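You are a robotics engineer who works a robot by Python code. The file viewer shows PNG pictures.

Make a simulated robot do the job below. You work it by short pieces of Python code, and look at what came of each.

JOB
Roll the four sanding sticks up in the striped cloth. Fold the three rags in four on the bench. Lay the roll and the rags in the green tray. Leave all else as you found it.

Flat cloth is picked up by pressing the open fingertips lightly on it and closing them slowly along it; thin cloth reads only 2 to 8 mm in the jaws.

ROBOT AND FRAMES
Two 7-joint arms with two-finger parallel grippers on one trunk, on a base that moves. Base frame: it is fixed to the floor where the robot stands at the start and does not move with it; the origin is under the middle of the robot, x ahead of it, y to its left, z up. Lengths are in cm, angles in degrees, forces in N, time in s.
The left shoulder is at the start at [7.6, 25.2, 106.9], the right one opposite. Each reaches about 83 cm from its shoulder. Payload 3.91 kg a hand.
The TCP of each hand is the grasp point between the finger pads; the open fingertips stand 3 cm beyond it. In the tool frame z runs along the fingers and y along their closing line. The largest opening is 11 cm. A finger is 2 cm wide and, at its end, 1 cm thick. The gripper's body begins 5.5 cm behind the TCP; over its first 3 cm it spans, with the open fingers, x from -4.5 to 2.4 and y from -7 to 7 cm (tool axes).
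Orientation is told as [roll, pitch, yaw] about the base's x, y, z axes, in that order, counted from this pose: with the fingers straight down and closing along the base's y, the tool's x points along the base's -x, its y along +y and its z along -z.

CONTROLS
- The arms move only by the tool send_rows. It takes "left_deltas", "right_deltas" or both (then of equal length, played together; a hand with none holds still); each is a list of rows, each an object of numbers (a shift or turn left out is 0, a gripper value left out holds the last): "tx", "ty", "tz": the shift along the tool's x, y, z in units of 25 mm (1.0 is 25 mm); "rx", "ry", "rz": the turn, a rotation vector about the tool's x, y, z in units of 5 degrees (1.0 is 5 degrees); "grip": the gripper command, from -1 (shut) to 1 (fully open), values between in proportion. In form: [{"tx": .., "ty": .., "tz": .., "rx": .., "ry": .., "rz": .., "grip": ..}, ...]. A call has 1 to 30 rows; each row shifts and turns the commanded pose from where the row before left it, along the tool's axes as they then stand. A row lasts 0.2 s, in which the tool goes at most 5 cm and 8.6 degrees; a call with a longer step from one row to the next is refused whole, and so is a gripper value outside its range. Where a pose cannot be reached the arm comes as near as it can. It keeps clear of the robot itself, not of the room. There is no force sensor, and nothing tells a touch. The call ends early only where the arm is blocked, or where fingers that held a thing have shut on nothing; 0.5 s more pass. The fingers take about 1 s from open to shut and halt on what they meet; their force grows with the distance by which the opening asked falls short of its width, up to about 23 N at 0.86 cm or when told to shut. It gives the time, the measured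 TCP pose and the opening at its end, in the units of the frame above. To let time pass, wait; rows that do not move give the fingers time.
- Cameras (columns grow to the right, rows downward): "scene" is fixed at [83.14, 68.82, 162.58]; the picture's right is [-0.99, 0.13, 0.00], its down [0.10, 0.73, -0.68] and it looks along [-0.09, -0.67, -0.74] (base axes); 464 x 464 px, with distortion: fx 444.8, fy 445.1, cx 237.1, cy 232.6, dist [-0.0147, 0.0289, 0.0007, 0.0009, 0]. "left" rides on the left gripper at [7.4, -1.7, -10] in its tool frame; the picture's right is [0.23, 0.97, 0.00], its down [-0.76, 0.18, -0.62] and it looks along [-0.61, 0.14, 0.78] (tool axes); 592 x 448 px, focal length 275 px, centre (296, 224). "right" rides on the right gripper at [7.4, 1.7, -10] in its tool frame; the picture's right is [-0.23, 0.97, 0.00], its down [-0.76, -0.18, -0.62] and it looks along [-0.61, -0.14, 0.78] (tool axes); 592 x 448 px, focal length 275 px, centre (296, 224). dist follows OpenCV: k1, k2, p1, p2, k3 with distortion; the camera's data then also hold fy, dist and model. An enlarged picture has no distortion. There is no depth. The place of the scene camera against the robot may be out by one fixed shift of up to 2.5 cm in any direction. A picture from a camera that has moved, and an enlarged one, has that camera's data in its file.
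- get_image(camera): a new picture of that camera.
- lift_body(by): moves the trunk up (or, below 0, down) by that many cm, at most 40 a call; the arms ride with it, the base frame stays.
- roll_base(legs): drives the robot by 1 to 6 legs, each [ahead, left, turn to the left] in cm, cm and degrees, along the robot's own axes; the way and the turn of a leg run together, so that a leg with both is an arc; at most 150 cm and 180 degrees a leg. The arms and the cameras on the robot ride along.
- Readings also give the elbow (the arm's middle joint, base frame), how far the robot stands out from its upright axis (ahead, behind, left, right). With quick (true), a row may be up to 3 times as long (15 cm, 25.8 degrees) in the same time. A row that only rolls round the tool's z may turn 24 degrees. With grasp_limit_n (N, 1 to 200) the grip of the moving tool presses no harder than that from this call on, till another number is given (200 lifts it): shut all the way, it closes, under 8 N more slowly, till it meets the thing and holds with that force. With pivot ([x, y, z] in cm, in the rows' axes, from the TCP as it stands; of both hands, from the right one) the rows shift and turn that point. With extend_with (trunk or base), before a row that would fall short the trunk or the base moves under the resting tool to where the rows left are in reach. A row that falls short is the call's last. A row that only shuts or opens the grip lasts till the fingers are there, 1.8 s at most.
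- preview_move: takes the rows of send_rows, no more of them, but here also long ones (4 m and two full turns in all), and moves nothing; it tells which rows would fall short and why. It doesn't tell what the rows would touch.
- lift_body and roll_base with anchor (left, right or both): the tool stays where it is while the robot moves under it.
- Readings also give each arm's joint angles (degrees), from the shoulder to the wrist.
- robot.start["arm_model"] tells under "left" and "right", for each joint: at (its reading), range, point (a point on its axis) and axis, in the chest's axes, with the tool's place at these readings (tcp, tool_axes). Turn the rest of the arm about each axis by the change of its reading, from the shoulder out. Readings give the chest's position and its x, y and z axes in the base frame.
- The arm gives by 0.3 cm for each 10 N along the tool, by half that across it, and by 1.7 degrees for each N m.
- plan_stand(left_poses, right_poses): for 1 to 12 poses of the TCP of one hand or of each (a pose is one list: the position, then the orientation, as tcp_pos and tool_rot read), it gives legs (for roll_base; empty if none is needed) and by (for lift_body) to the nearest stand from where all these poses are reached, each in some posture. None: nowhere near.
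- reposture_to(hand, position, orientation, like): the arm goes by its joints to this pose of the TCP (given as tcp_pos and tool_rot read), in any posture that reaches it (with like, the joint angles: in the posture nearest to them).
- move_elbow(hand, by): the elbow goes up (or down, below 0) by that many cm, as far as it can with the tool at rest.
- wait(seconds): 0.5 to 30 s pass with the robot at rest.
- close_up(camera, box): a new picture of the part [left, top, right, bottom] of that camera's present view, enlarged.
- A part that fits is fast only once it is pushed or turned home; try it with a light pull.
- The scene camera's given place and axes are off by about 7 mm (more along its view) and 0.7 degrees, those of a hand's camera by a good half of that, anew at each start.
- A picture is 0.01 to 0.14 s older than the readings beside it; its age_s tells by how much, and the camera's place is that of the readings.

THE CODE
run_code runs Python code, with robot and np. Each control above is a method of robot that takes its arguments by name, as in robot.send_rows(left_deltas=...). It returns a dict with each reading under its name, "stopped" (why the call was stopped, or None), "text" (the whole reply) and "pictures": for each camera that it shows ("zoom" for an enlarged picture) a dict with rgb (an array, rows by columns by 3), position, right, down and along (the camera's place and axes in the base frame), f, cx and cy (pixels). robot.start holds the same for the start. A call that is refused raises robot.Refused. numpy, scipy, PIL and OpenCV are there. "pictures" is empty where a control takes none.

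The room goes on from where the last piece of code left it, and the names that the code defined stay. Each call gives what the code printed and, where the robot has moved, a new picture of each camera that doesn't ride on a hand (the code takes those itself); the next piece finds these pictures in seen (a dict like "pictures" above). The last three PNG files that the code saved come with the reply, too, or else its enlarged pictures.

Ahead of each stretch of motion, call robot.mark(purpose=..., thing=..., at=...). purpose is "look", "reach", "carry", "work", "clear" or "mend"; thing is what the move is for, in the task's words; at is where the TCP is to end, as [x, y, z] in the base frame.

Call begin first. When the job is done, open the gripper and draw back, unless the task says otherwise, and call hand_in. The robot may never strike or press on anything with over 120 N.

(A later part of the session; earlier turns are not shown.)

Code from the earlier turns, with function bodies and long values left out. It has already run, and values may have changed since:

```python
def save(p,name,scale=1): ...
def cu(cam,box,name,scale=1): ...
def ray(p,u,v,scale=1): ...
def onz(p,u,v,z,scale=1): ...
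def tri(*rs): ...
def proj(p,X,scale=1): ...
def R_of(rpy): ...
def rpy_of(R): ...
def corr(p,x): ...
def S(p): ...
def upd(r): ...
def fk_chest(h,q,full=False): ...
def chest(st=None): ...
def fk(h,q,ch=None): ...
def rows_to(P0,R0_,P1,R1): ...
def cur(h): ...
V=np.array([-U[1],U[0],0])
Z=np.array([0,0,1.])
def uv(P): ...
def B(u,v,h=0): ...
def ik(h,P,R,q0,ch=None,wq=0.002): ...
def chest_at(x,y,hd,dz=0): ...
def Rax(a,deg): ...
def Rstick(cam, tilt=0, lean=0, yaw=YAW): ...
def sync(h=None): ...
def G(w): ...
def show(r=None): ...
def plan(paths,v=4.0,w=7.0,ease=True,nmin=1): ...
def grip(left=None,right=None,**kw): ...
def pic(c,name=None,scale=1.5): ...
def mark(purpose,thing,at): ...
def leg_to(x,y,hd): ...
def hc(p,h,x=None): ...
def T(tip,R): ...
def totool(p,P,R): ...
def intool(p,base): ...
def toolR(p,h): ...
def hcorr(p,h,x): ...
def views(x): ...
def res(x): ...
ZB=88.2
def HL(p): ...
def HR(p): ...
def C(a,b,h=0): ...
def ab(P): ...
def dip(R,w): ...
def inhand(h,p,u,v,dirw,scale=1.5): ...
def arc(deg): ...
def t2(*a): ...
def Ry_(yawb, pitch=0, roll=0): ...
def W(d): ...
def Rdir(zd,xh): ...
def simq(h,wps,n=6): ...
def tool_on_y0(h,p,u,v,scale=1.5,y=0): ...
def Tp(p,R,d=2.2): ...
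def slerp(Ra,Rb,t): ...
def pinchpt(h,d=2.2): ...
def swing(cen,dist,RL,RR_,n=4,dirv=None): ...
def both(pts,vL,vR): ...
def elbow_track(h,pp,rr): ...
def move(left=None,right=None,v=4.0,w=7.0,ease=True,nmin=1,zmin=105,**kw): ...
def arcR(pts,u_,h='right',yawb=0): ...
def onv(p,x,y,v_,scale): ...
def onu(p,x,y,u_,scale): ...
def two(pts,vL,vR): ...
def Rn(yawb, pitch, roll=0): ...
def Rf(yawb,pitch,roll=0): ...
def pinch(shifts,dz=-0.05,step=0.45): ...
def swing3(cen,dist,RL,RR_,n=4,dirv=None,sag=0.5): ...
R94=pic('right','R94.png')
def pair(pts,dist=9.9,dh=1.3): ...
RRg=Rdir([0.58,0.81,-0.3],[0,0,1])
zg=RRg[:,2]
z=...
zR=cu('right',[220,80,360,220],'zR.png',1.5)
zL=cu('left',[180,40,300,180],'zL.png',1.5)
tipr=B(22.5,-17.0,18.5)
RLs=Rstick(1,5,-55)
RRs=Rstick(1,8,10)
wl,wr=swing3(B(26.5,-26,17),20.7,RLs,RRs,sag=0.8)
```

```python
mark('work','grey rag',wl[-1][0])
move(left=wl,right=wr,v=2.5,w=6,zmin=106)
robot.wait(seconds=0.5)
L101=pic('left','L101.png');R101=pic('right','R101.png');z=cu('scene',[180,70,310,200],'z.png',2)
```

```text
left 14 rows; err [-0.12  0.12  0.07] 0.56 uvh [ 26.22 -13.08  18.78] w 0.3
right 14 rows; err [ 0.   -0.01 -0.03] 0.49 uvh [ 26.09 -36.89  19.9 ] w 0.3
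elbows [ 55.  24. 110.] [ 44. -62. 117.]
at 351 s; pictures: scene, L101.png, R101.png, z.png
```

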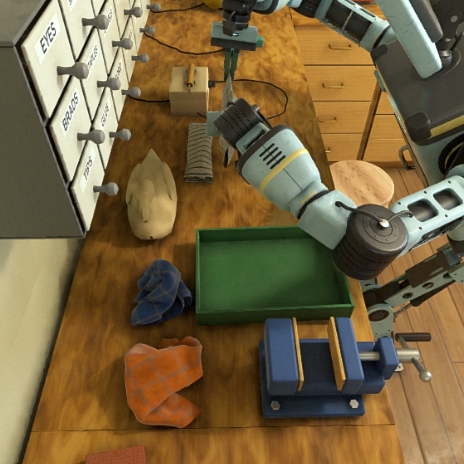

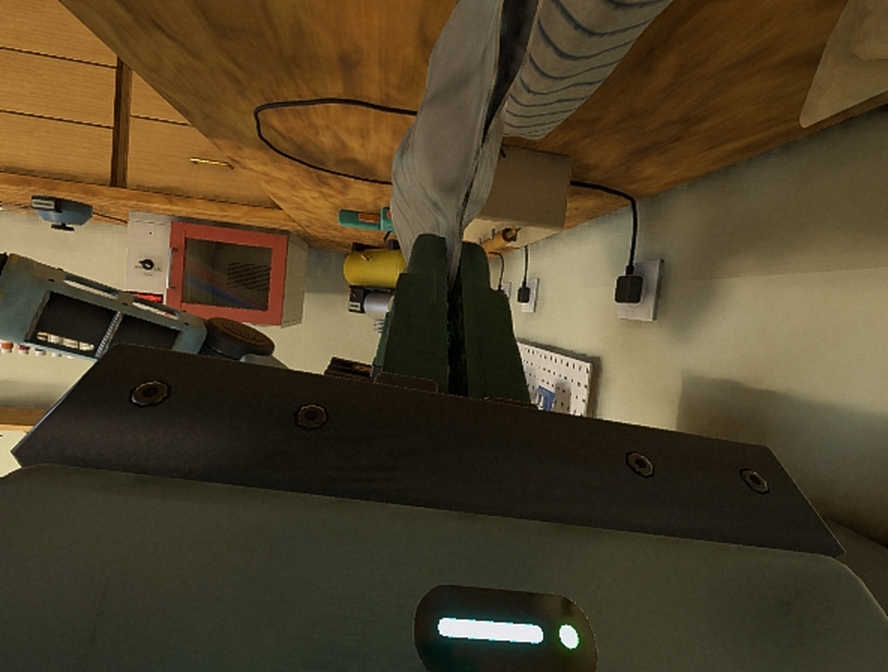

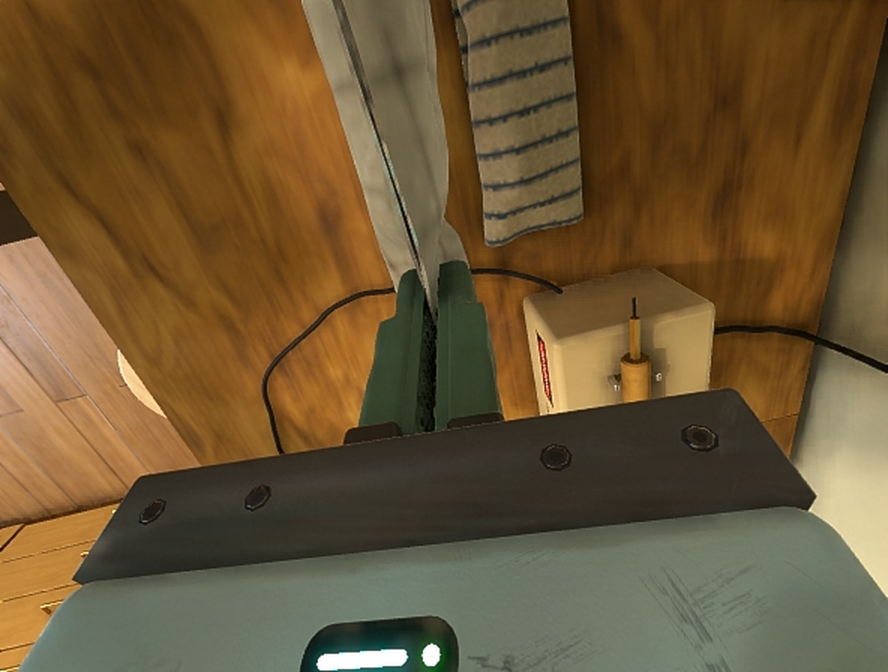

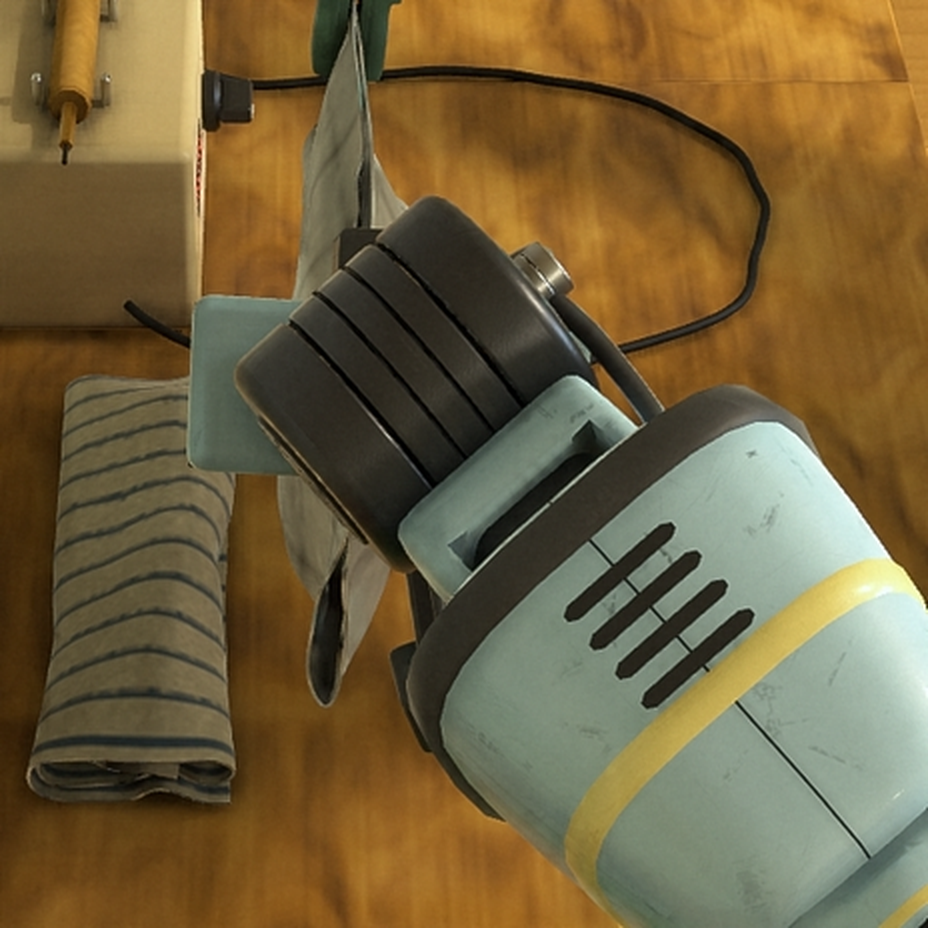

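```python
RLe=Ry_(180,8,-38);RRe=Rstick(1,35,3)
ts=[0.05,0.3,0.6,0.85,1]
pl=[(29.2,13),(27.8,9.8),(23.7,5.9),(19.8,3.0),(16.8,1.7)];pr=[(29.2,12.3),(28.0,9.2),(24.3,5.4),(20.6,2.5),(17.7,1.1)]
wl=[(T(B(u_,-15.6,h_),slerp(RLs,RLe,t)),slerp(RLs,RLe,t)) for (u_,h_),t in zip(pl,ts)]
wr=[(T(B(u_,-36.2,h_),slerp(RRs,RRe,t)),slerp(RRs,RRe,t)) for (u_,h_),t in zip(pr,ts)]
simq('left',wl)
if move(left=wl,right=wr,v=1.8,dry=True):
    mark('work','grey rag',wl[-1][0])
    move(left=wl,right=wr,v=1.8,zmin=102)
    L102=pic('left','L102.png');R102=pic('right','R102.png');z=cu('scene',[200,90,320,210],'z.png',2)
```

```text
left [122.  34. -79.  83. -55.  59. 125.] 0.0 elb [ 6. 23. 20.] wr [28.  2. 26.]
left [120.  34. -78.  86. -60.  61. 105.] 0.0 elb [ 6. 23. 19.] wr [27.  1. 24.]
left [118.  37. -80.  98. -70.  59.  87.] 0.0 elb [ 5. 25. 18.] wr [23. -0. 22.]
left [117.  40. -82. 109. -81.  57.  76.] 0.0 elb [ 4. 26. 17.] wr [18. -1. 20.]
left [117.  42. -84. 118. -89.  55.  71.] 0.0 elb [ 4. 27. 17.] wr [14. -2. 19.]
left elbow min z 105.2 end [ 54.  26. 105.] q [117.  42. -84. 118. -89.  55.  71.]
right elbow min z 109.5 end [ 40. -67. 110.] q [ 128.   52.  -97.  138. -124.   82.    0.]
PREVIEW 18 rows: every row is in reach
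left 18 rows; err [-0.1   0.02  0.08] 0.23 uvh [ 16.37 -13.74   4.12] w 0.3
right 18 rows; err [-0.02  0.01  0.06] 0.29 uvh [ 15.96 -36.35   3.61] w 0.3
elbows [ 54.  26. 105.] [ 40. -67. 110.]
at 355 s; pictures: scene, L102.png, R102.png, z.png
```

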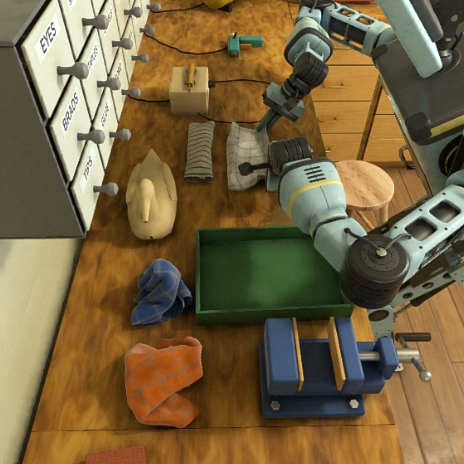

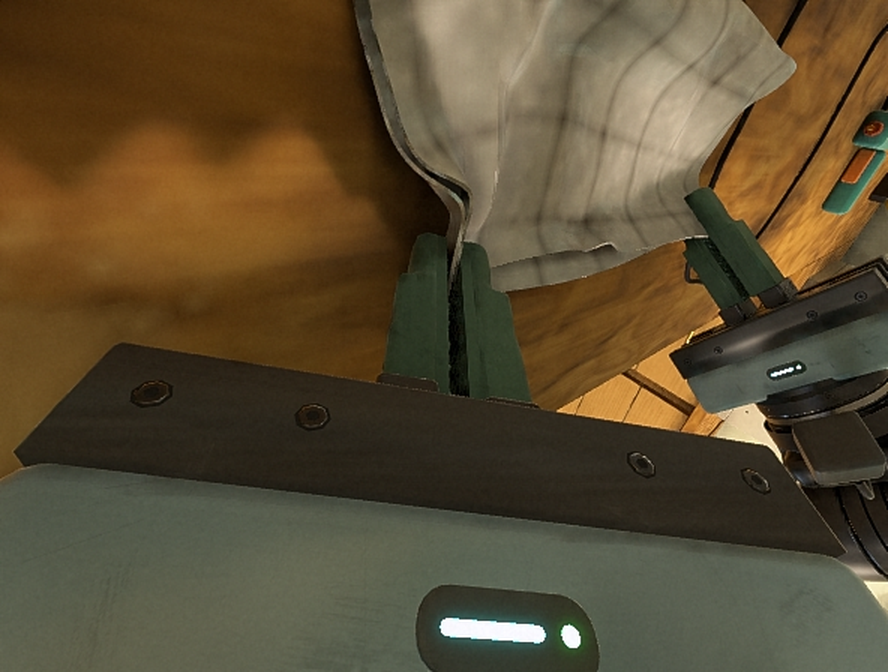

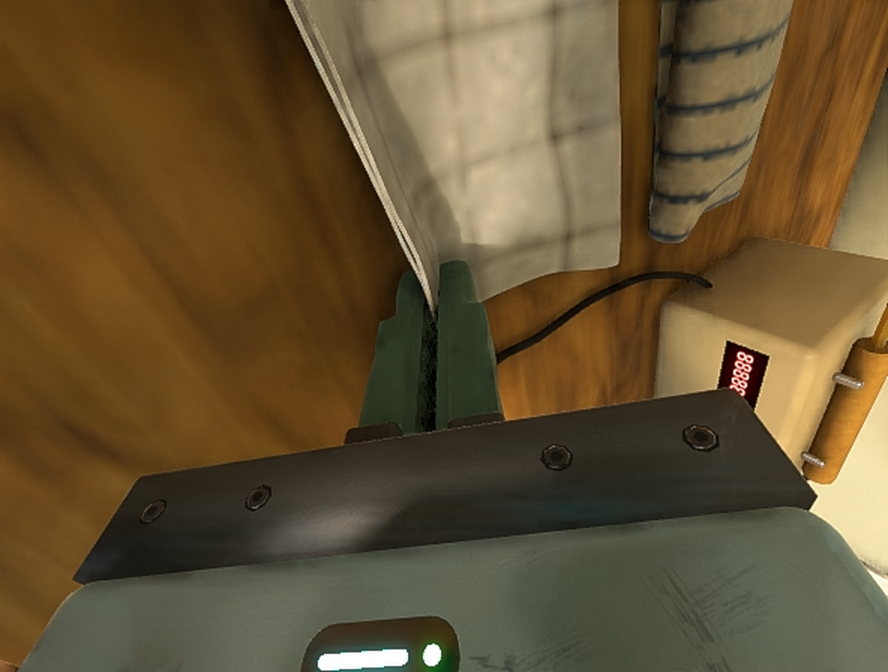

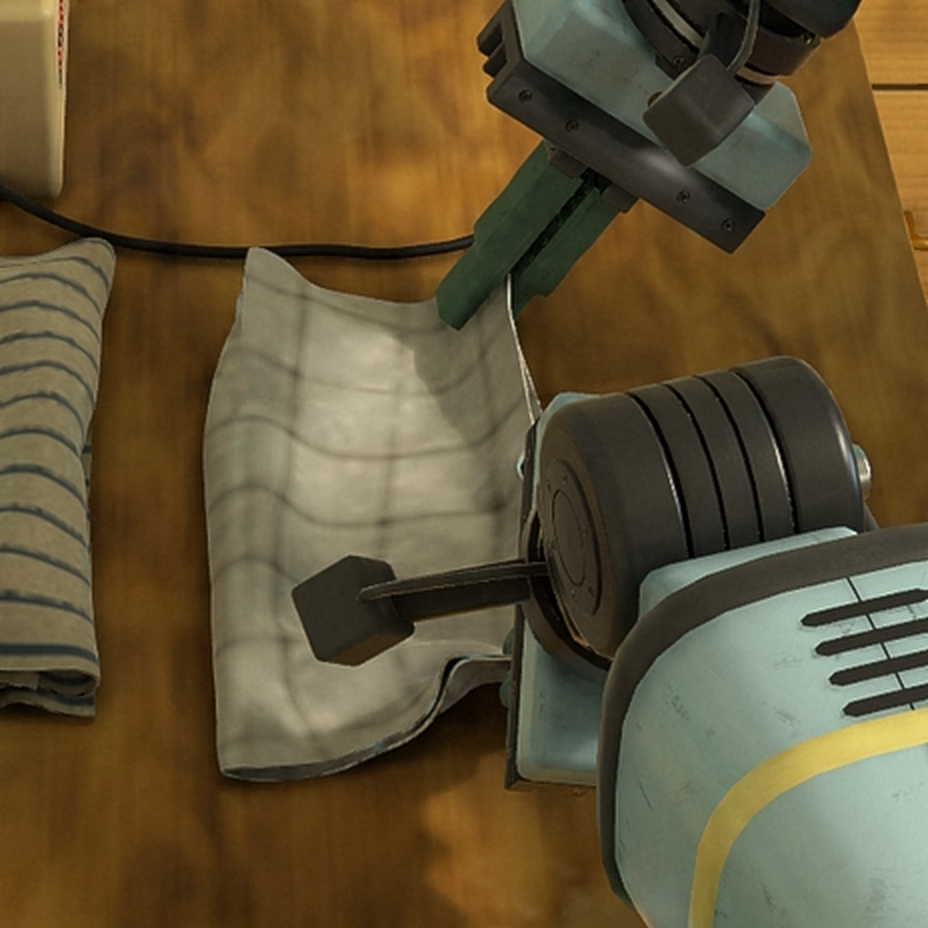

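```python
print('closedR',t2(ray(S(z),252,250,2),ray(HR(R102),618,266,1.5),ray(HL(L102),795,68,1.5)))
for px in [(222,772),(300,780),(380,755),(215,650),(208,450),(300,278),(400,302)]: print(px,uv(onz(S(z),*px,ZB+0.6,2)))
RRp=Ry_(180,-13,-4);RLp=Ry_(180,28,-30)
def fold_paths(rl_end,rr_end,pl=28,vend=-35.6):
    arc=[(-17.5,5),(-21.5,8),(-26,9),(-30.5,7.2),(-34,4),(vend,1.8)];ts=np.linspace(0,1,7)[1:]
    l=[];r=[]
    for (v_,h_),t in zip(arc,ts):
        RL=Ry_(180,pl,-30+(rl_end+30)*t);RR_=Ry_(180,-13,-4+(rr_end+4)*t)
        l.append((T(B(16.8,v_,h_+0.3),RL),RL));r.append((T(B(25.3,v_,h_),RR_),RR_))
    return l,r
pre_l=[(T(B(16.8,-15.6,1.9),RLp),RLp)]*2;Rm=slerp(RRe,RRp,.7)
pre_r=[(T(B(25,-30,6),Rm),Rm),(T(B(25.3,-14.2,1),RRp),RRp)]
for rl,rr in [(15,30),(0,30),(-10,25),(-20,20)]:
    l,r=fold_paths(rl,rr);print(rl,rr);move(left=pre_l+l,right=pre_r+r,v=3,dry=True)
```

```text
closedR (array([ 25.29, -38.29,   2.85]), [0.19, 0.17, 0.11])
(222, 772) [ 26.82 -11.95   0.6 ]
(300, 780) [ 24.32 -11.53   0.6 ]
(380, 755) [ 21.69 -12.69   0.6 ]
(215, 650) [ 26.97 -17.99   0.6 ]
(208, 450) [ 27.09 -28.92   0.6 ]
(300, 278) [ 23.51 -39.46   0.6 ]
(400, 302) [ 19.81 -37.87   0.6 ]
15 30
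left elbow min z 105.5 end [ 53.  -9. 109.] q [ 126.  -22.  -90.   74. -113.  104.   95.]
right elbow min z 103.7 end [ 44. -64. 104.] q [112.  42. -73.  82. -68.  89.  45.]
PREVIEW 28 rows: left hand would fall short: row 26, 27, 28 (row 26: the arm would meet the robot's body; short by 2.9 cm and 4.0 degrees; no clear posture reaches the last pose from here; it does with the base 0.0 cm ahead and -10.0 to the left and the trunk moved by -15.0; with extend_with the robot looks for a place from which the rows are in reach)
0 30
left elbow min z 105.5 end [ 54.  -6. 113.] q [ 132.  -16.  -95.   84. -107.   88.  100.]
right elbow min z 103.7 end [ 44. -64. 104.] q [112.  42. -73.  82. -68.  89.  45.]
PREVIEW 27 rows: every row is in reach
-10 25
left elbow min z 105.5 end [ 56.  -2. 112.] q [ 130.   -9.  -94.   93. -111.   80.  102.]
right elbow min z 104.6 end [ 45. -63. 105.] q [115.  40. -75.  82. -70.  92.  47.]
PREVIEW 27 rows: every row is in reach
-20 20
left elbow min z 105.5 end [ 57.   1. 110.] q [ 127.   -2.  -92.  100. -117.   73.  102.]
right elbow min z 105.5 end [ 46. -62. 106.] q [117.  38. -77.  81. -72.  94.  48.]
PREVIEW 27 rows: every row is in reach
at 355 s; pictures: scene
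```

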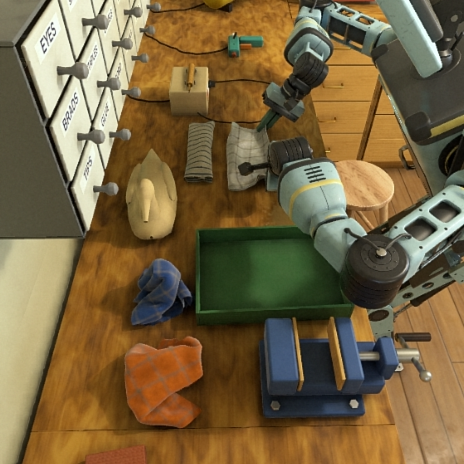

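```python
def bodypts(h,P,R):
    pts=[(x,y,z_) for x in(-4.5,2.4) for y in(-7,7) for z_ in(-5.5,-8.5,-10.5)]+[(-7,y,z_) for y in(-2,2) for z_ in(-8,-13)]
    cy=-1.7 if h=='left' else 1.7
    pts+=[(7.4+a,cy+b,-10+c) for a in(-2.2,2.4) for b in(-2.4,2.4) for c in(-3,1.5)]
    return np.array([uv(P+R@np.array(p)) for p in pts])
RRp=Ry_(180,-13,-5);RLp=Ry_(180,28,-28)
zr=RRe[:,2];t0=pinchpt('right',3);Rm=slerp(RRe,RRp,.65)
wr=[(T(t0+0.5*Z,RRe),RRe,1.5),(T(t0+0.5*Z-4*zr,RRe),RRe,2.2),(T(B(23.5,-29,7),Rm),Rm,3.7),(T(B(26,-19,5.5),RRp),RRp,3.7),(T(B(25.3,-13.1,2.8),RRp),RRp,3.7)]
t1=pinchpt('left',3)
wl=[(T(t1,RLe),RLe),(T(t1,RLe),RLe),(T(B(16.8,-15.6,1.8),RLp),RLp),(T(B(16.8,-15.6,1.8),RLp),RLp),(T(B(16.8,-15.6,1.8),RLp),RLp)]
bl=bodypts('left',*wl[-1][:2]);print('left min h',bl[:,2].min(),'max u',bl[:,0].max())
for w_ in wr:
    br=bodypts('right',*w_[:2]);print('right',br.min(0).round(1),br.max(0).round(1))
print(move(left=wl,right=wr,v=2.5,dry=True))
```

```text
left min h 3.41231630327151 max u 21.58957491571096
right [  4.2 -44.    4.3] [ 18.7 -27.   17.5]
right [  1.9 -44.2   7.6] [ 16.4 -27.2  20.7]
right [ 15.  -35.5  13.7] [ 33.1 -19.3  23.3]
right [ 21.6 -25.2  12.6] [ 39.2 -10.9  22.8]
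right [ 20.9 -19.3   9.9] [38.5 -5.  20.1]
left elbow min z 105.3 end [ 55.  25. 107.] q [ 120.   39.  -89.  129. -118.   63.   89.]
right elbow min z 110.3 end [ 52. -34. 110.] q [127. -12. -90.  40. -78. 105.  53.]
PREVIEW 21 rows: every row is in reach
True
at 355 s; pictures: scene
```

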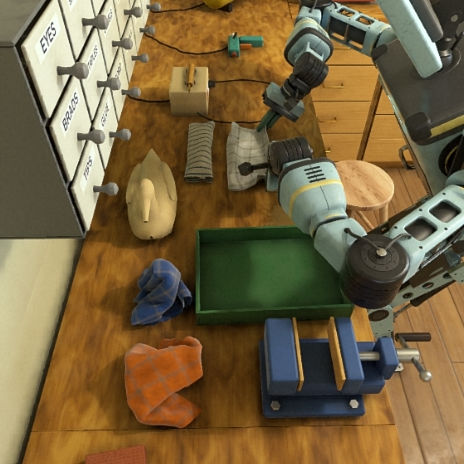

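```python
RLp=Ry_(180,35,-26)
wl=[(T(t1,RLe),RLe),(T(t1,RLe),RLe)]+[(T(B(16.8,-15.6,1.8),RLp),RLp)]*3
bl=bodypts('left',*wl[-1][:2]);print('left min h',bl[:,2].min(),'max u',bl[:,0].max())
if move(left=wl,right=wr,v=2.5,dry=True):
    mark('reach','grey rag',wr[-1][0])
    move(left=wl,right=wr,v=2.5,zmin=102)
    L103=pic('left','L103.png');R103=pic('right','R103.png');z=cu('scene',[200,90,320,210],'z.png',2)
```

```text
left min h 2.963374022649475 max u 19.930029920714304
left elbow min z 105.3 end [ 55.  24. 106.] q [ 119.   38.  -90.  133. -129.   67.   94.]
right elbow min z 110.3 end [ 52. -34. 110.] q [127. -12. -90.  40. -78. 105.  53.]
PREVIEW 21 rows: every row is in reach
left 21 rows; err [-0.13  0.01  0.06] 0.65 uvh [ 15.12 -14.29   4.07] w 0.3
right 21 rows; err [-0.09  0.05 -0.09] 0.53 uvh [ 25.87 -12.8    5.62] w 3.81
elbows [ 55.  24. 106.] [ 52. -34. 111.]
at 359 s; pictures: scene, L103.png, R103.png, z.png
```

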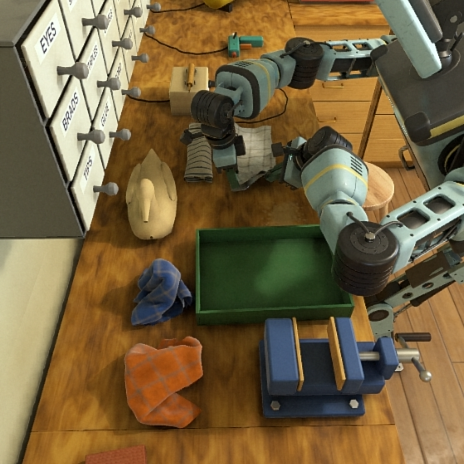

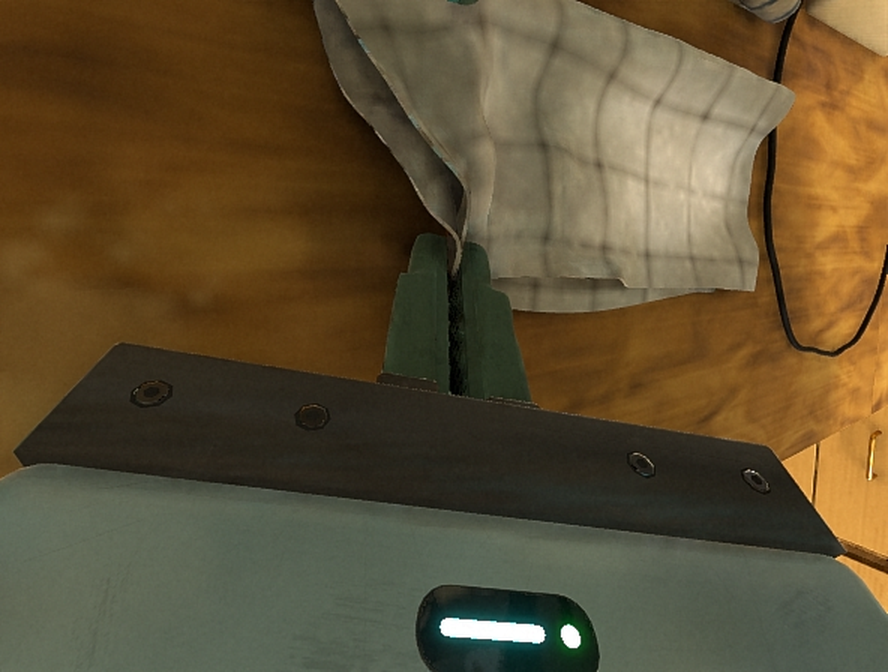

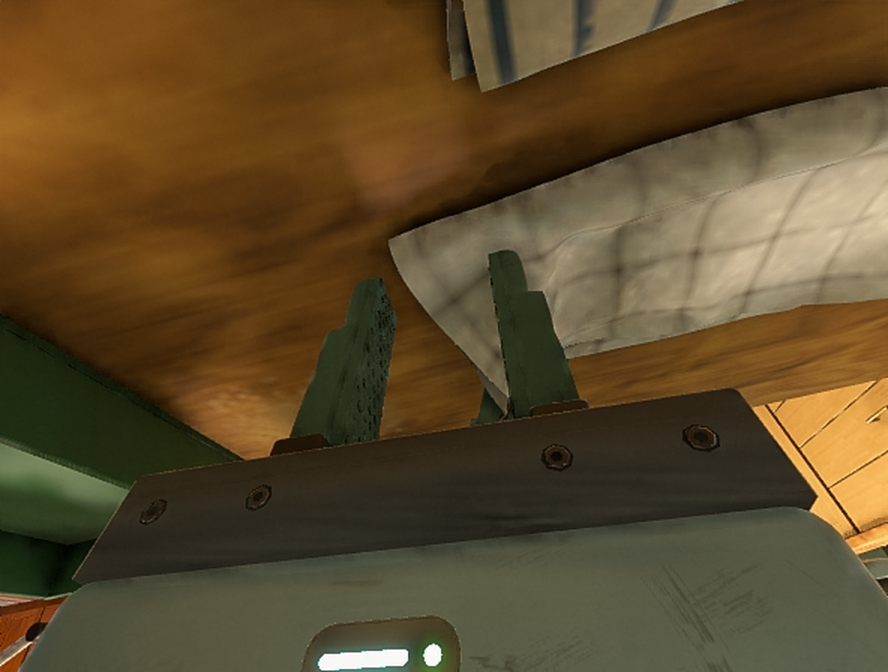

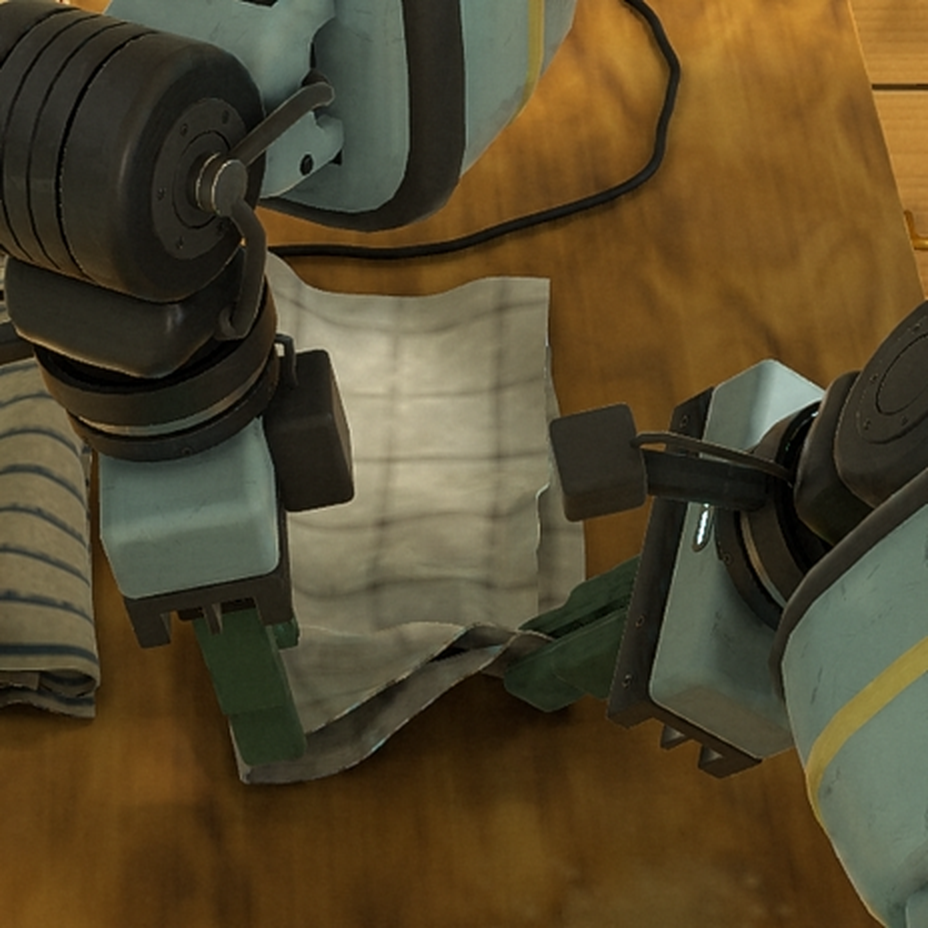

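```python
print('closedL',t2(ray(S(z),243,779,2),ray(HR(R103),389,241,1.5)))
for px in [(400,275),(430,315),(470,207),(560,177),(700,130)]: print(px,uv(onz(HR(R103),*px,ZB+0.6,1.5)))
print('openR',t2(ray(S(z),549,279,2),ray(HL(L103),754,291,1.5)))
for px in [(585,570),(540,590),(430,295),(300,280),(300,782),(350,768)]: print(px,uv(onz(S(z),*px,ZB+0.4,2)))
```

```text
closedL (array([ 26.16, -11.69,   0.51]), [0.01, 0.01])
(400, 275) [ 24.45 -11.62   0.6 ]
(430, 315) [ 21.62 -12.25   0.6 ]
(470, 207) [ 26.8  -14.98   0.6 ]
(560, 177) [ 27.07 -18.31   0.6 ]
(700, 130) [ 27.48 -23.12   0.6 ]
openR (array([ 14.24, -38.44,   1.18]), [0.01, 0.01])
(585, 570) [ 14.19 -22.28   0.4 ]
(540, 590) [ 15.82 -21.23   0.4 ]
(430, 295) [ 18.64 -38.6    0.4 ]
(300, 280) [ 23.5  -39.63   0.4 ]
(300, 782) [ 24.31 -11.65   0.4 ]
(350, 768) [ 22.67 -12.3    0.4 ]
at 359 s; pictures: none, as the robot has not moved
```

```python
mark('reach','grey rag',T(B(24.9,-12.95,0.25),RRp))
move(right=[(T(B(24.9,-12.95,0.25),RRp),RRp,3.8)],v=0.9,zmin=102)
R104=pic('right','R104.png')
pinch({'right':-1.7*V},dz=-0.03)
L105=pic('left','L105.png');R105=pic('right','R105.png')
```

```text
right 5 rows; err [-0.13  0.09  0.21] 0.48 uvh [ 25.43 -12.61   3.37] w 3.77
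elbows [ 55.  24. 107.] [ 52. -35. 110.]
right err [-0.12  0.08  0.21] w 0.26 None
at 363 s; pictures: scene, R104.png, L105.png, R105.png
```

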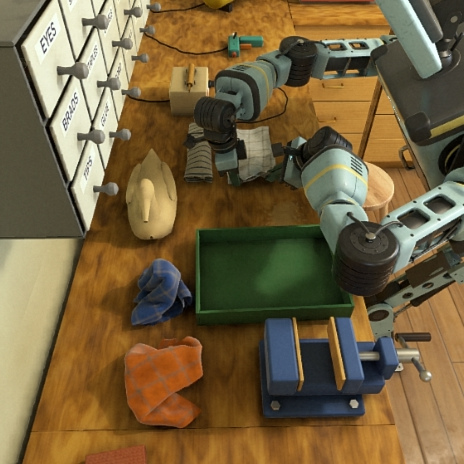

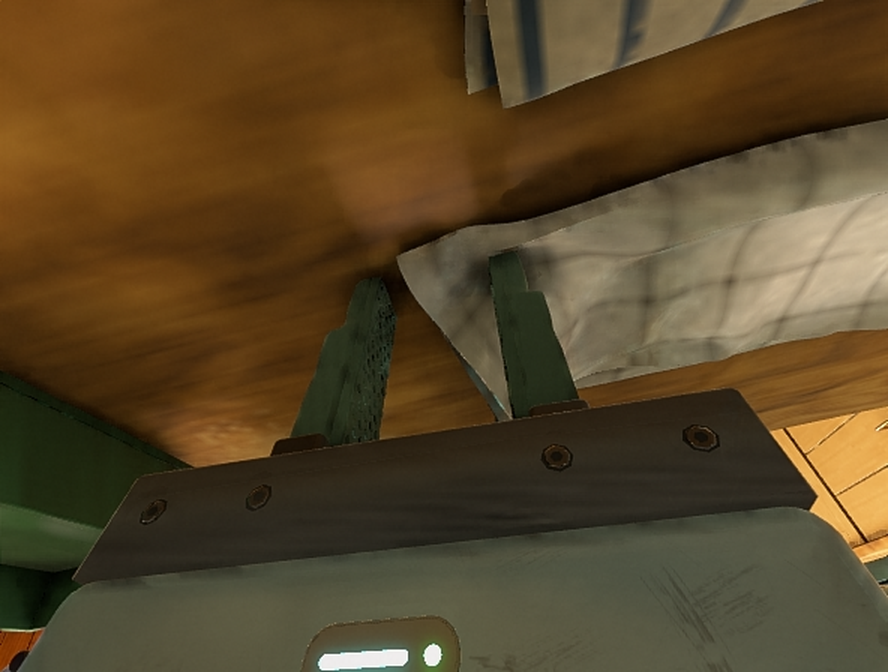

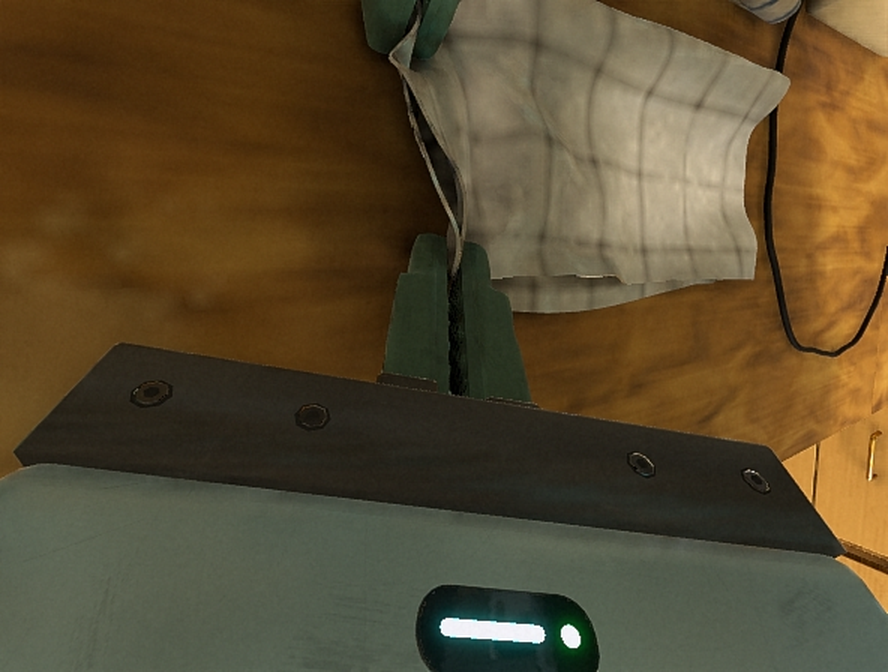

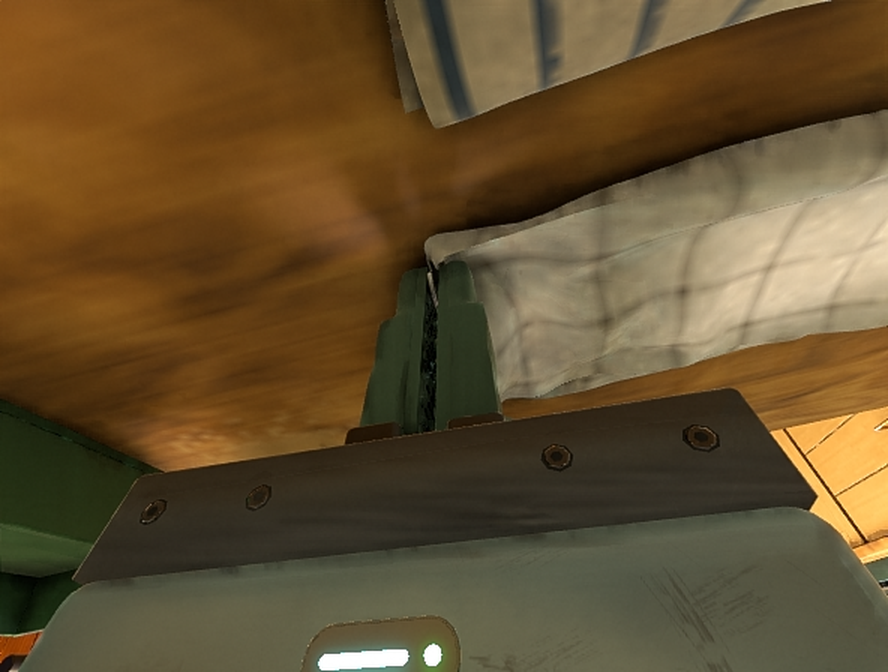

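```python
arc=[(-17.3,5),(-21.5,8),(-26,9),(-30.5,7.3),(-34,4.3),(-35.9,2.0)];ts=np.linspace(0,1,7)[1:]
wl=[];wr=[]
for (v_,h_),t in zip(arc,ts):
    RL=Ry_(180,35-4*t,-26+26*t);RR_=Ry_(180,-13,-5+20*t)
    wl.append((T(B(16.6-0.25*t,v_,h_+0.2),RL),RL));wr.append((T(B(25.0,v_+0.8-1.2*t,h_+0.2*t),RR_),RR_))
br=bodypts('right',*wr[-1][:2]);print(br[br[:,0]>31].min(0))
if move(left=wl,right=wr,v=1.8,dry=True):
    mark('work','grey rag',wl[-1][0])
    move(left=wl,right=wr,v=1.8,zmin=102)
    L106=pic('left','L106.png');R106=pic('right','R106.png');z=cu('scene',[200,90,320,210],'z.png',2)
```

```text
[ 32.33 -44.4    9.78]
left elbow min z 107.8 end [ 54.  -6. 112.] q [ 131.  -16.  -94.   86. -111.   90.  102.]
right elbow min z 108.5 end [ 46. -62. 109.] q [124.  37. -87.  81. -69.  93.  47.]
PREVIEW 19 rows: left hand would fall short: row 19 (row 19: the arm would meet the robot's body; short by 0.7 cm and 1.0 degrees; the last pose is in reach with the trunk moved by 10.0 cm; with extend_with the robot looks for a place from which the rows are in reach)
at 363 s; pictures: scene
```

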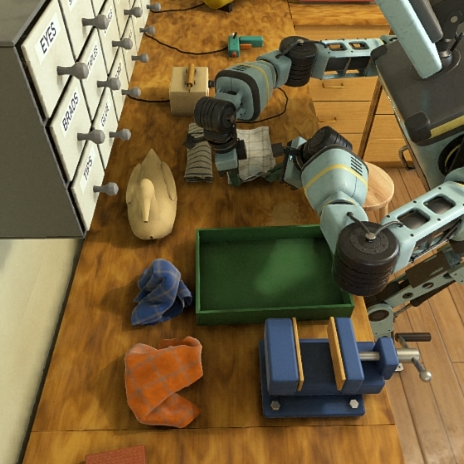

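```python
wl=[];wr=[]
for (v_,h_),t in zip(arc,ts):
    RL=Ry_(180,35-12*t,-26+20*t);RR_=Ry_(180,-13,-5+20*t)
    wl.append((T(B(16.6-0.25*t,v_,h_+0.2),RL),RL));wr.append((T(B(25.0,v_+0.8-1.2*t,h_+0.2*t),RR_),RR_))
ok=move(left=wl+[(wl[-1][0]-3*V,wl[-1][1])],right=wr+[wr[-1]],v=1.8,dry=True)
if move(left=wl,right=wr,v=1.8,dry=True):
    mark('work','grey rag',wl[-1][0])
    move(left=wl,right=wr,v=1.8,zmin=102)
    L106=pic('left','L106.png');R106=pic('right','R106.png');z=cu('scene',[200,90,320,210],'z.png',2)
```

```text
left elbow min z 107.8 end [ 54.  -7. 111.] q [ 130.  -17.  -91.   79. -105.   84.   96.]
right elbow min z 108.5 end [ 46. -62. 109.] q [124.  37. -87.  81. -69.  93.  47.]
PREVIEW 20 rows: left hand would fall short: row 19 (row 19: the arm would meet the robot's body; short by 1.3 cm and 0.0 degrees; the last pose is in reach with the trunk moved by 10.0 cm; with extend_with the robot looks for a place from which the rows are in reach)
left elbow min z 107.8 end [ 55.  -4. 111.] q [ 130.  -12.  -91.   86. -106.   85.   98.]
right elbow min z 108.5 end [ 46. -62. 109.] q [124.  37. -87.  81. -69.  93.  47.]
PREVIEW 19 rows: every row is in reach
left 19 rows; err [-0.11  0.04  0.13] 0.21 uvh [ 15.07 -35.56   5.08] w 0.3
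right 19 rows; err [ 0.02  0.03 -0.05] 0.44 uvh [ 25.67 -37.05   4.97] w 0.26
elbows [ 55.  -4. 112.] [ 46. -61. 109.]
at 367 s; pictures: scene, L106.png, R106.png, z.png
```

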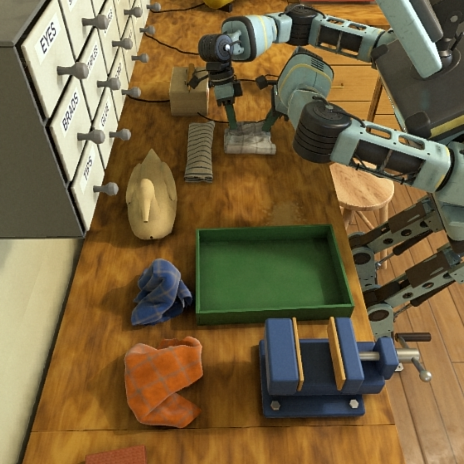

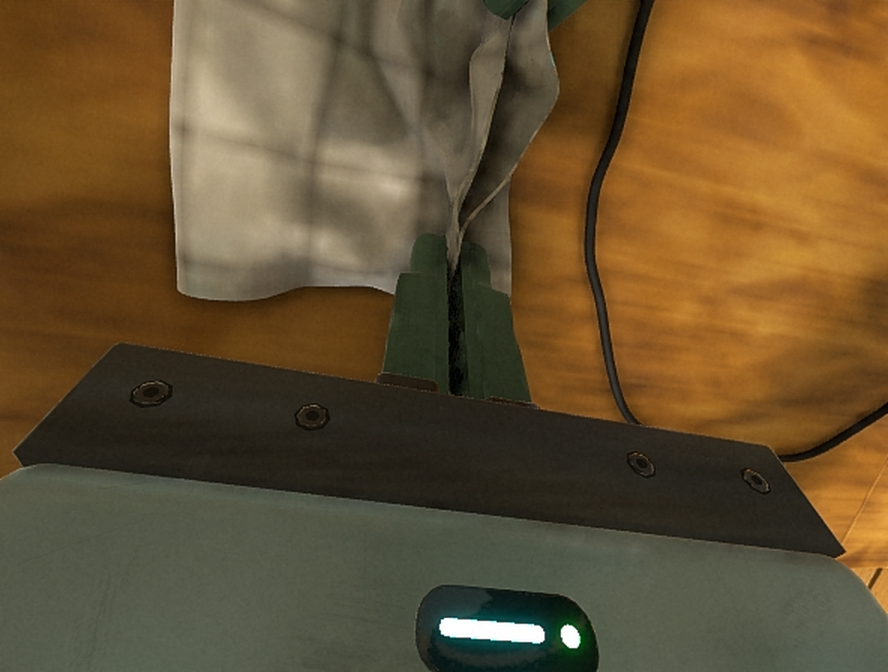

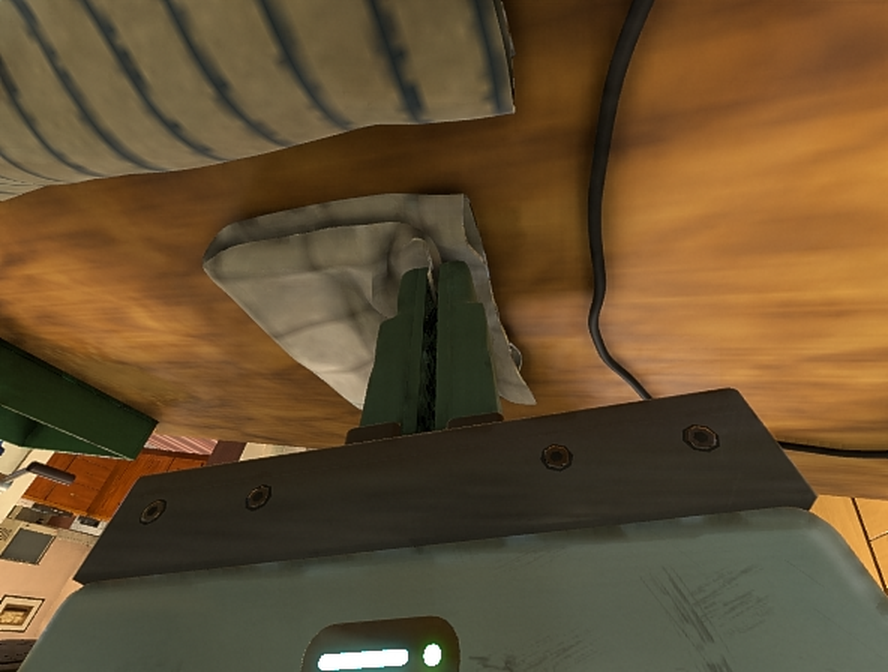

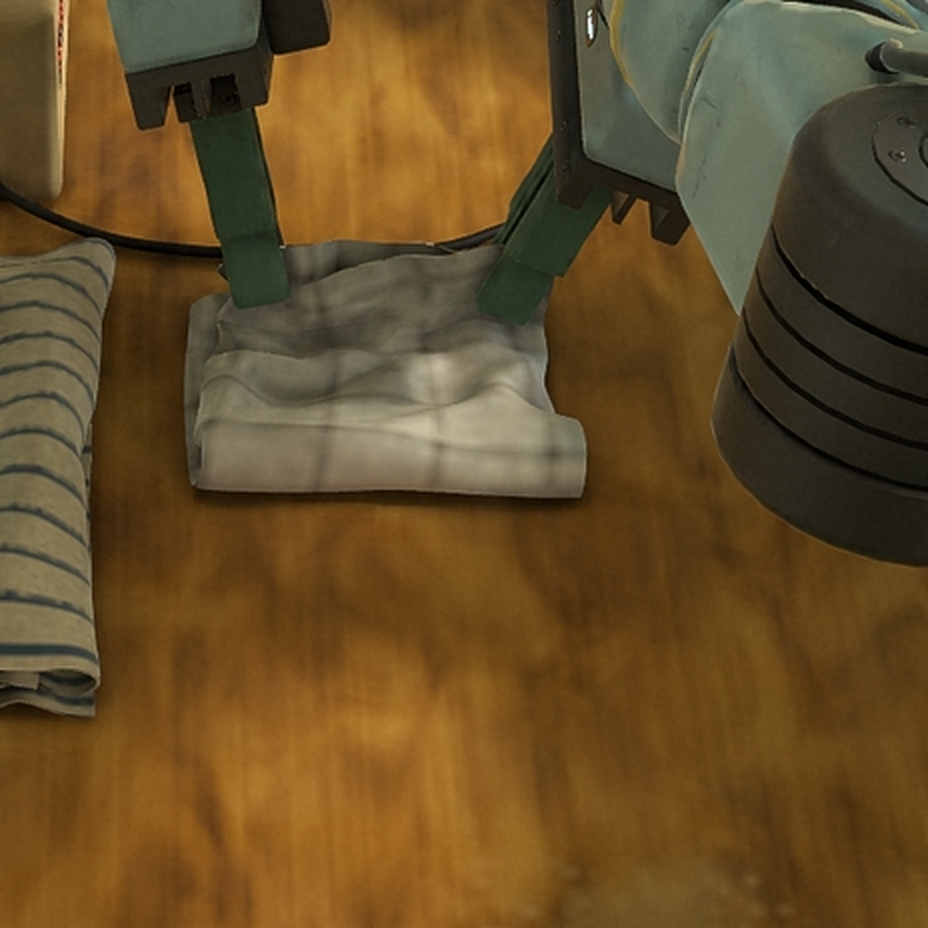

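```python
for px in [(467,195),(485,270),(535,403),(203,262)]: print(px,uv(onz(HR(R106),*px,ZB+0.6,1.5)))
for px in [(511,290),(510,190),(178,290),(172,20)]: print(px,uv(onz(HL(L106),*px,ZB+0.6,1.5)))
for px in [(197,488),(583,497),(190,303)]: print(px,uv(onz(S(z),*px,ZB+0.7,2)))
print(uv(pinchpt('left',3)),uv(pinchpt('right',3)))
```

```text
(467, 195) [ 27.74 -37.89   0.6 ]
(485, 270) [ 24.34 -37.78   0.6 ]
(535, 403) [ 13.52 -38.5    0.6 ]
(203, 262) [ 26.06 -24.61   0.6 ]
(511, 290) [ 15.29 -39.09   0.6 ]
(510, 190) [ 19.11 -38.17   0.6 ]
(178, 290) [ 13.55 -26.67   0.6 ]
(172, 20) [ 21.91 -26.5    0.6 ]
(197, 488) [ 27.5  -26.61   0.7 ]
(583, 497) [ 13.97 -25.94   0.7 ]
(190, 303) [ 27.66 -37.75   0.7 ]
[ 16.35 -35.9    2.2 ] [ 25.  -36.3   2.2]
at 367 s; pictures: none, as the robot has not moved
```

```python
RL_=Ry_(180,23,-8);RL_2=Ry_(180,23,-16);RR_=Ry_(180,-13,13);RR_2=Ry_(180,-13,4)
wl=[(T(B(16.35,-35.7,1.6),RL_),RL_,0),(T(B(16.35,-36.5,1.6),RL_),RL_,1.6),(T(B(16.35,-37.5,1.7),RL_2),RL_2,3.4),(T(B(16.3,-38.6,3.0),RL_2),RL_2,3.6),(T(B(15.5,-36.5,8),RL_2),RL_2,3.6)]
wr=[(T(B(25.1,-35.7,1.6),RR_),RR_,0),(T(B(25.1,-36.5,1.7),RR_),RR_,1.6),(T(B(25.1,-37.5,1.8),RR_2),RR_2,3.4),(T(B(25.1,-38.6,3.0),RR_2),RR_2,3.6),(T(B(25.3,-38,8),RR_2),RR_2,3.6)]
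for w_ in wr:
    br=bodypts('right',*w_[:2]);print(br[br[:,0]>31].min(0))
if move(left=wl,right=wr,v=0.9,dry=True):
    mark('clear','grey rag',wl[-1][0])
    move(left=wl,right=wr,v=0.9,zmin=102)
    L107=pic('left','L107.png');R107=pic('right','R107.png');z=cu('scene',[210,100,300,190],'z.png',2)
```

```text
[ 32.48 -43.29   9.41]
[ 32.48 -44.09   9.51]
[ 32.68 -42.71  10.49]
[ 32.68 -43.81  11.69]
[ 32.88 -43.21  16.69]
left elbow min z 110.7 end [ 56.  -1. 114.] q [ 133.   -6.  -86.   93. -104.   80.   97.]
right elbow min z 108.7 end [ 47. -59. 113.] q [133.  33. -90.  77. -70. 104.  48.]
PREVIEW 14 rows: every row is in reach
left 14 rows; err [-0.05  0.05  0.15] 0.44 uvh [ 14.32 -35.63  10.8 ] w 3.44
right 14 rows; err [ 0.   -0.03 -0.02] 0.57 uvh [ 25.98 -38.24  10.9 ] w 3.44
elbows [ 56.  -1. 114.] [ 47. -59. 113.]
at 370 s; pictures: scene, L107.png, R107.png, z.png
```

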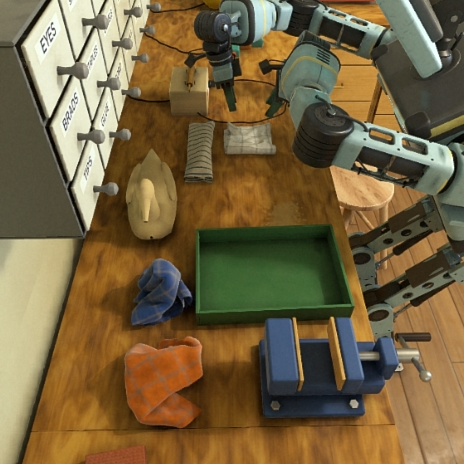

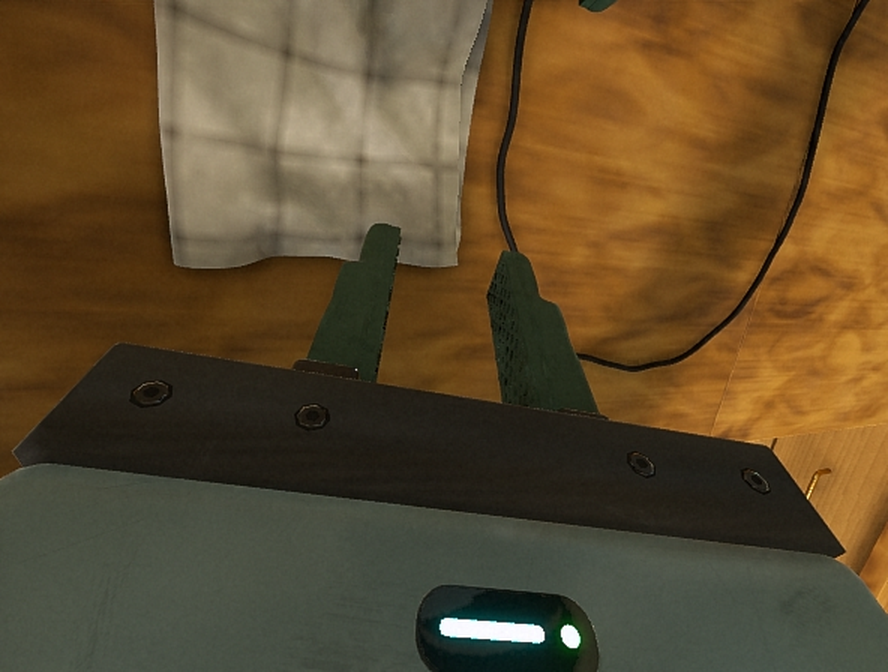

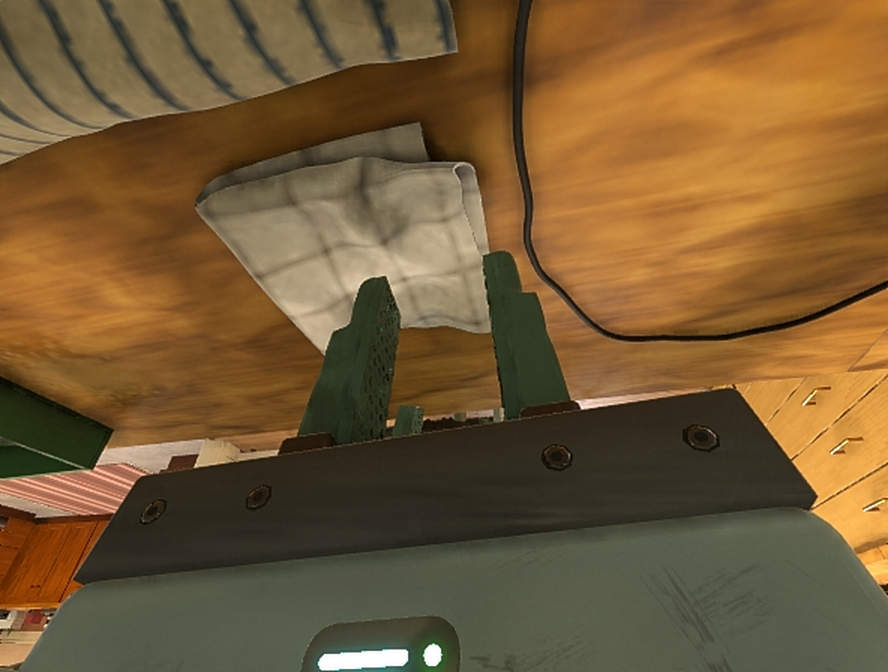

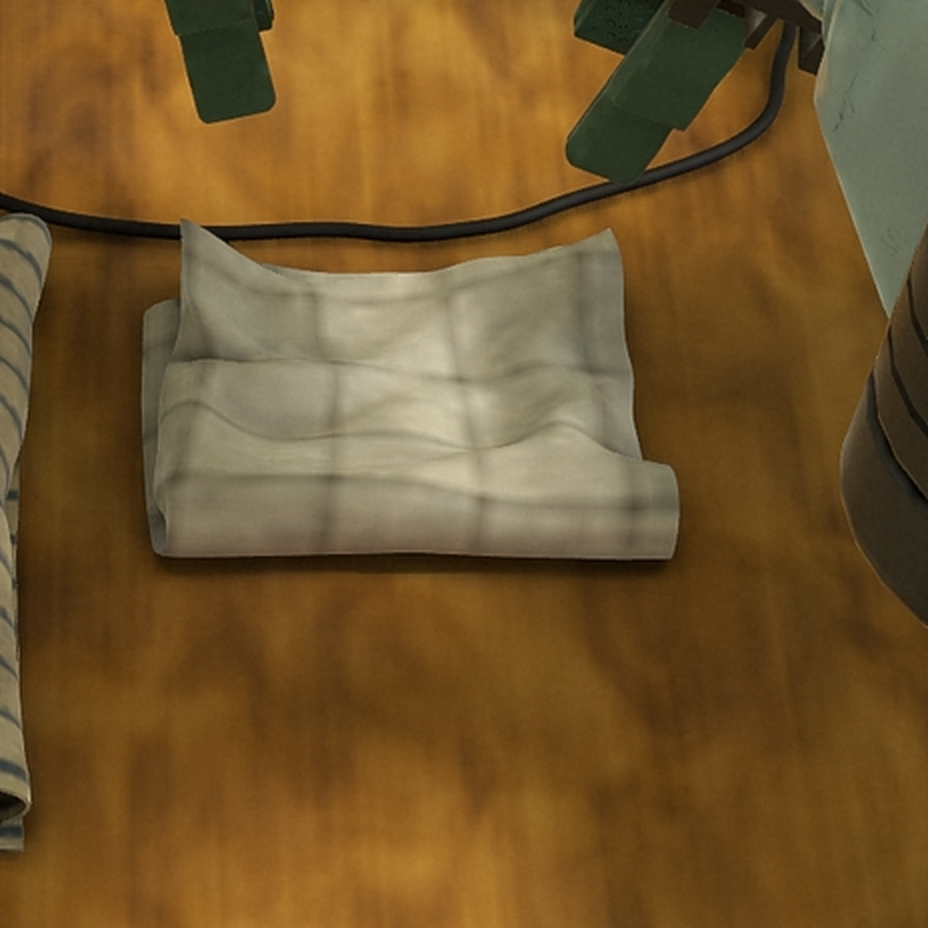

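```python
zb=cu('scene',[120,250,205,335],'zb.png',2)
zo=cu('scene',[115,328,220,433],'zo.png',2)
import PIL.Image as I
im=I.fromarray(R94['rgb']).crop((370,30,500,150)).resize((1040,960),I.LANCZOS);im.save('r94.png')
```

```text
at 370 s; pictures: zb.png, zo.png, r94.png
```

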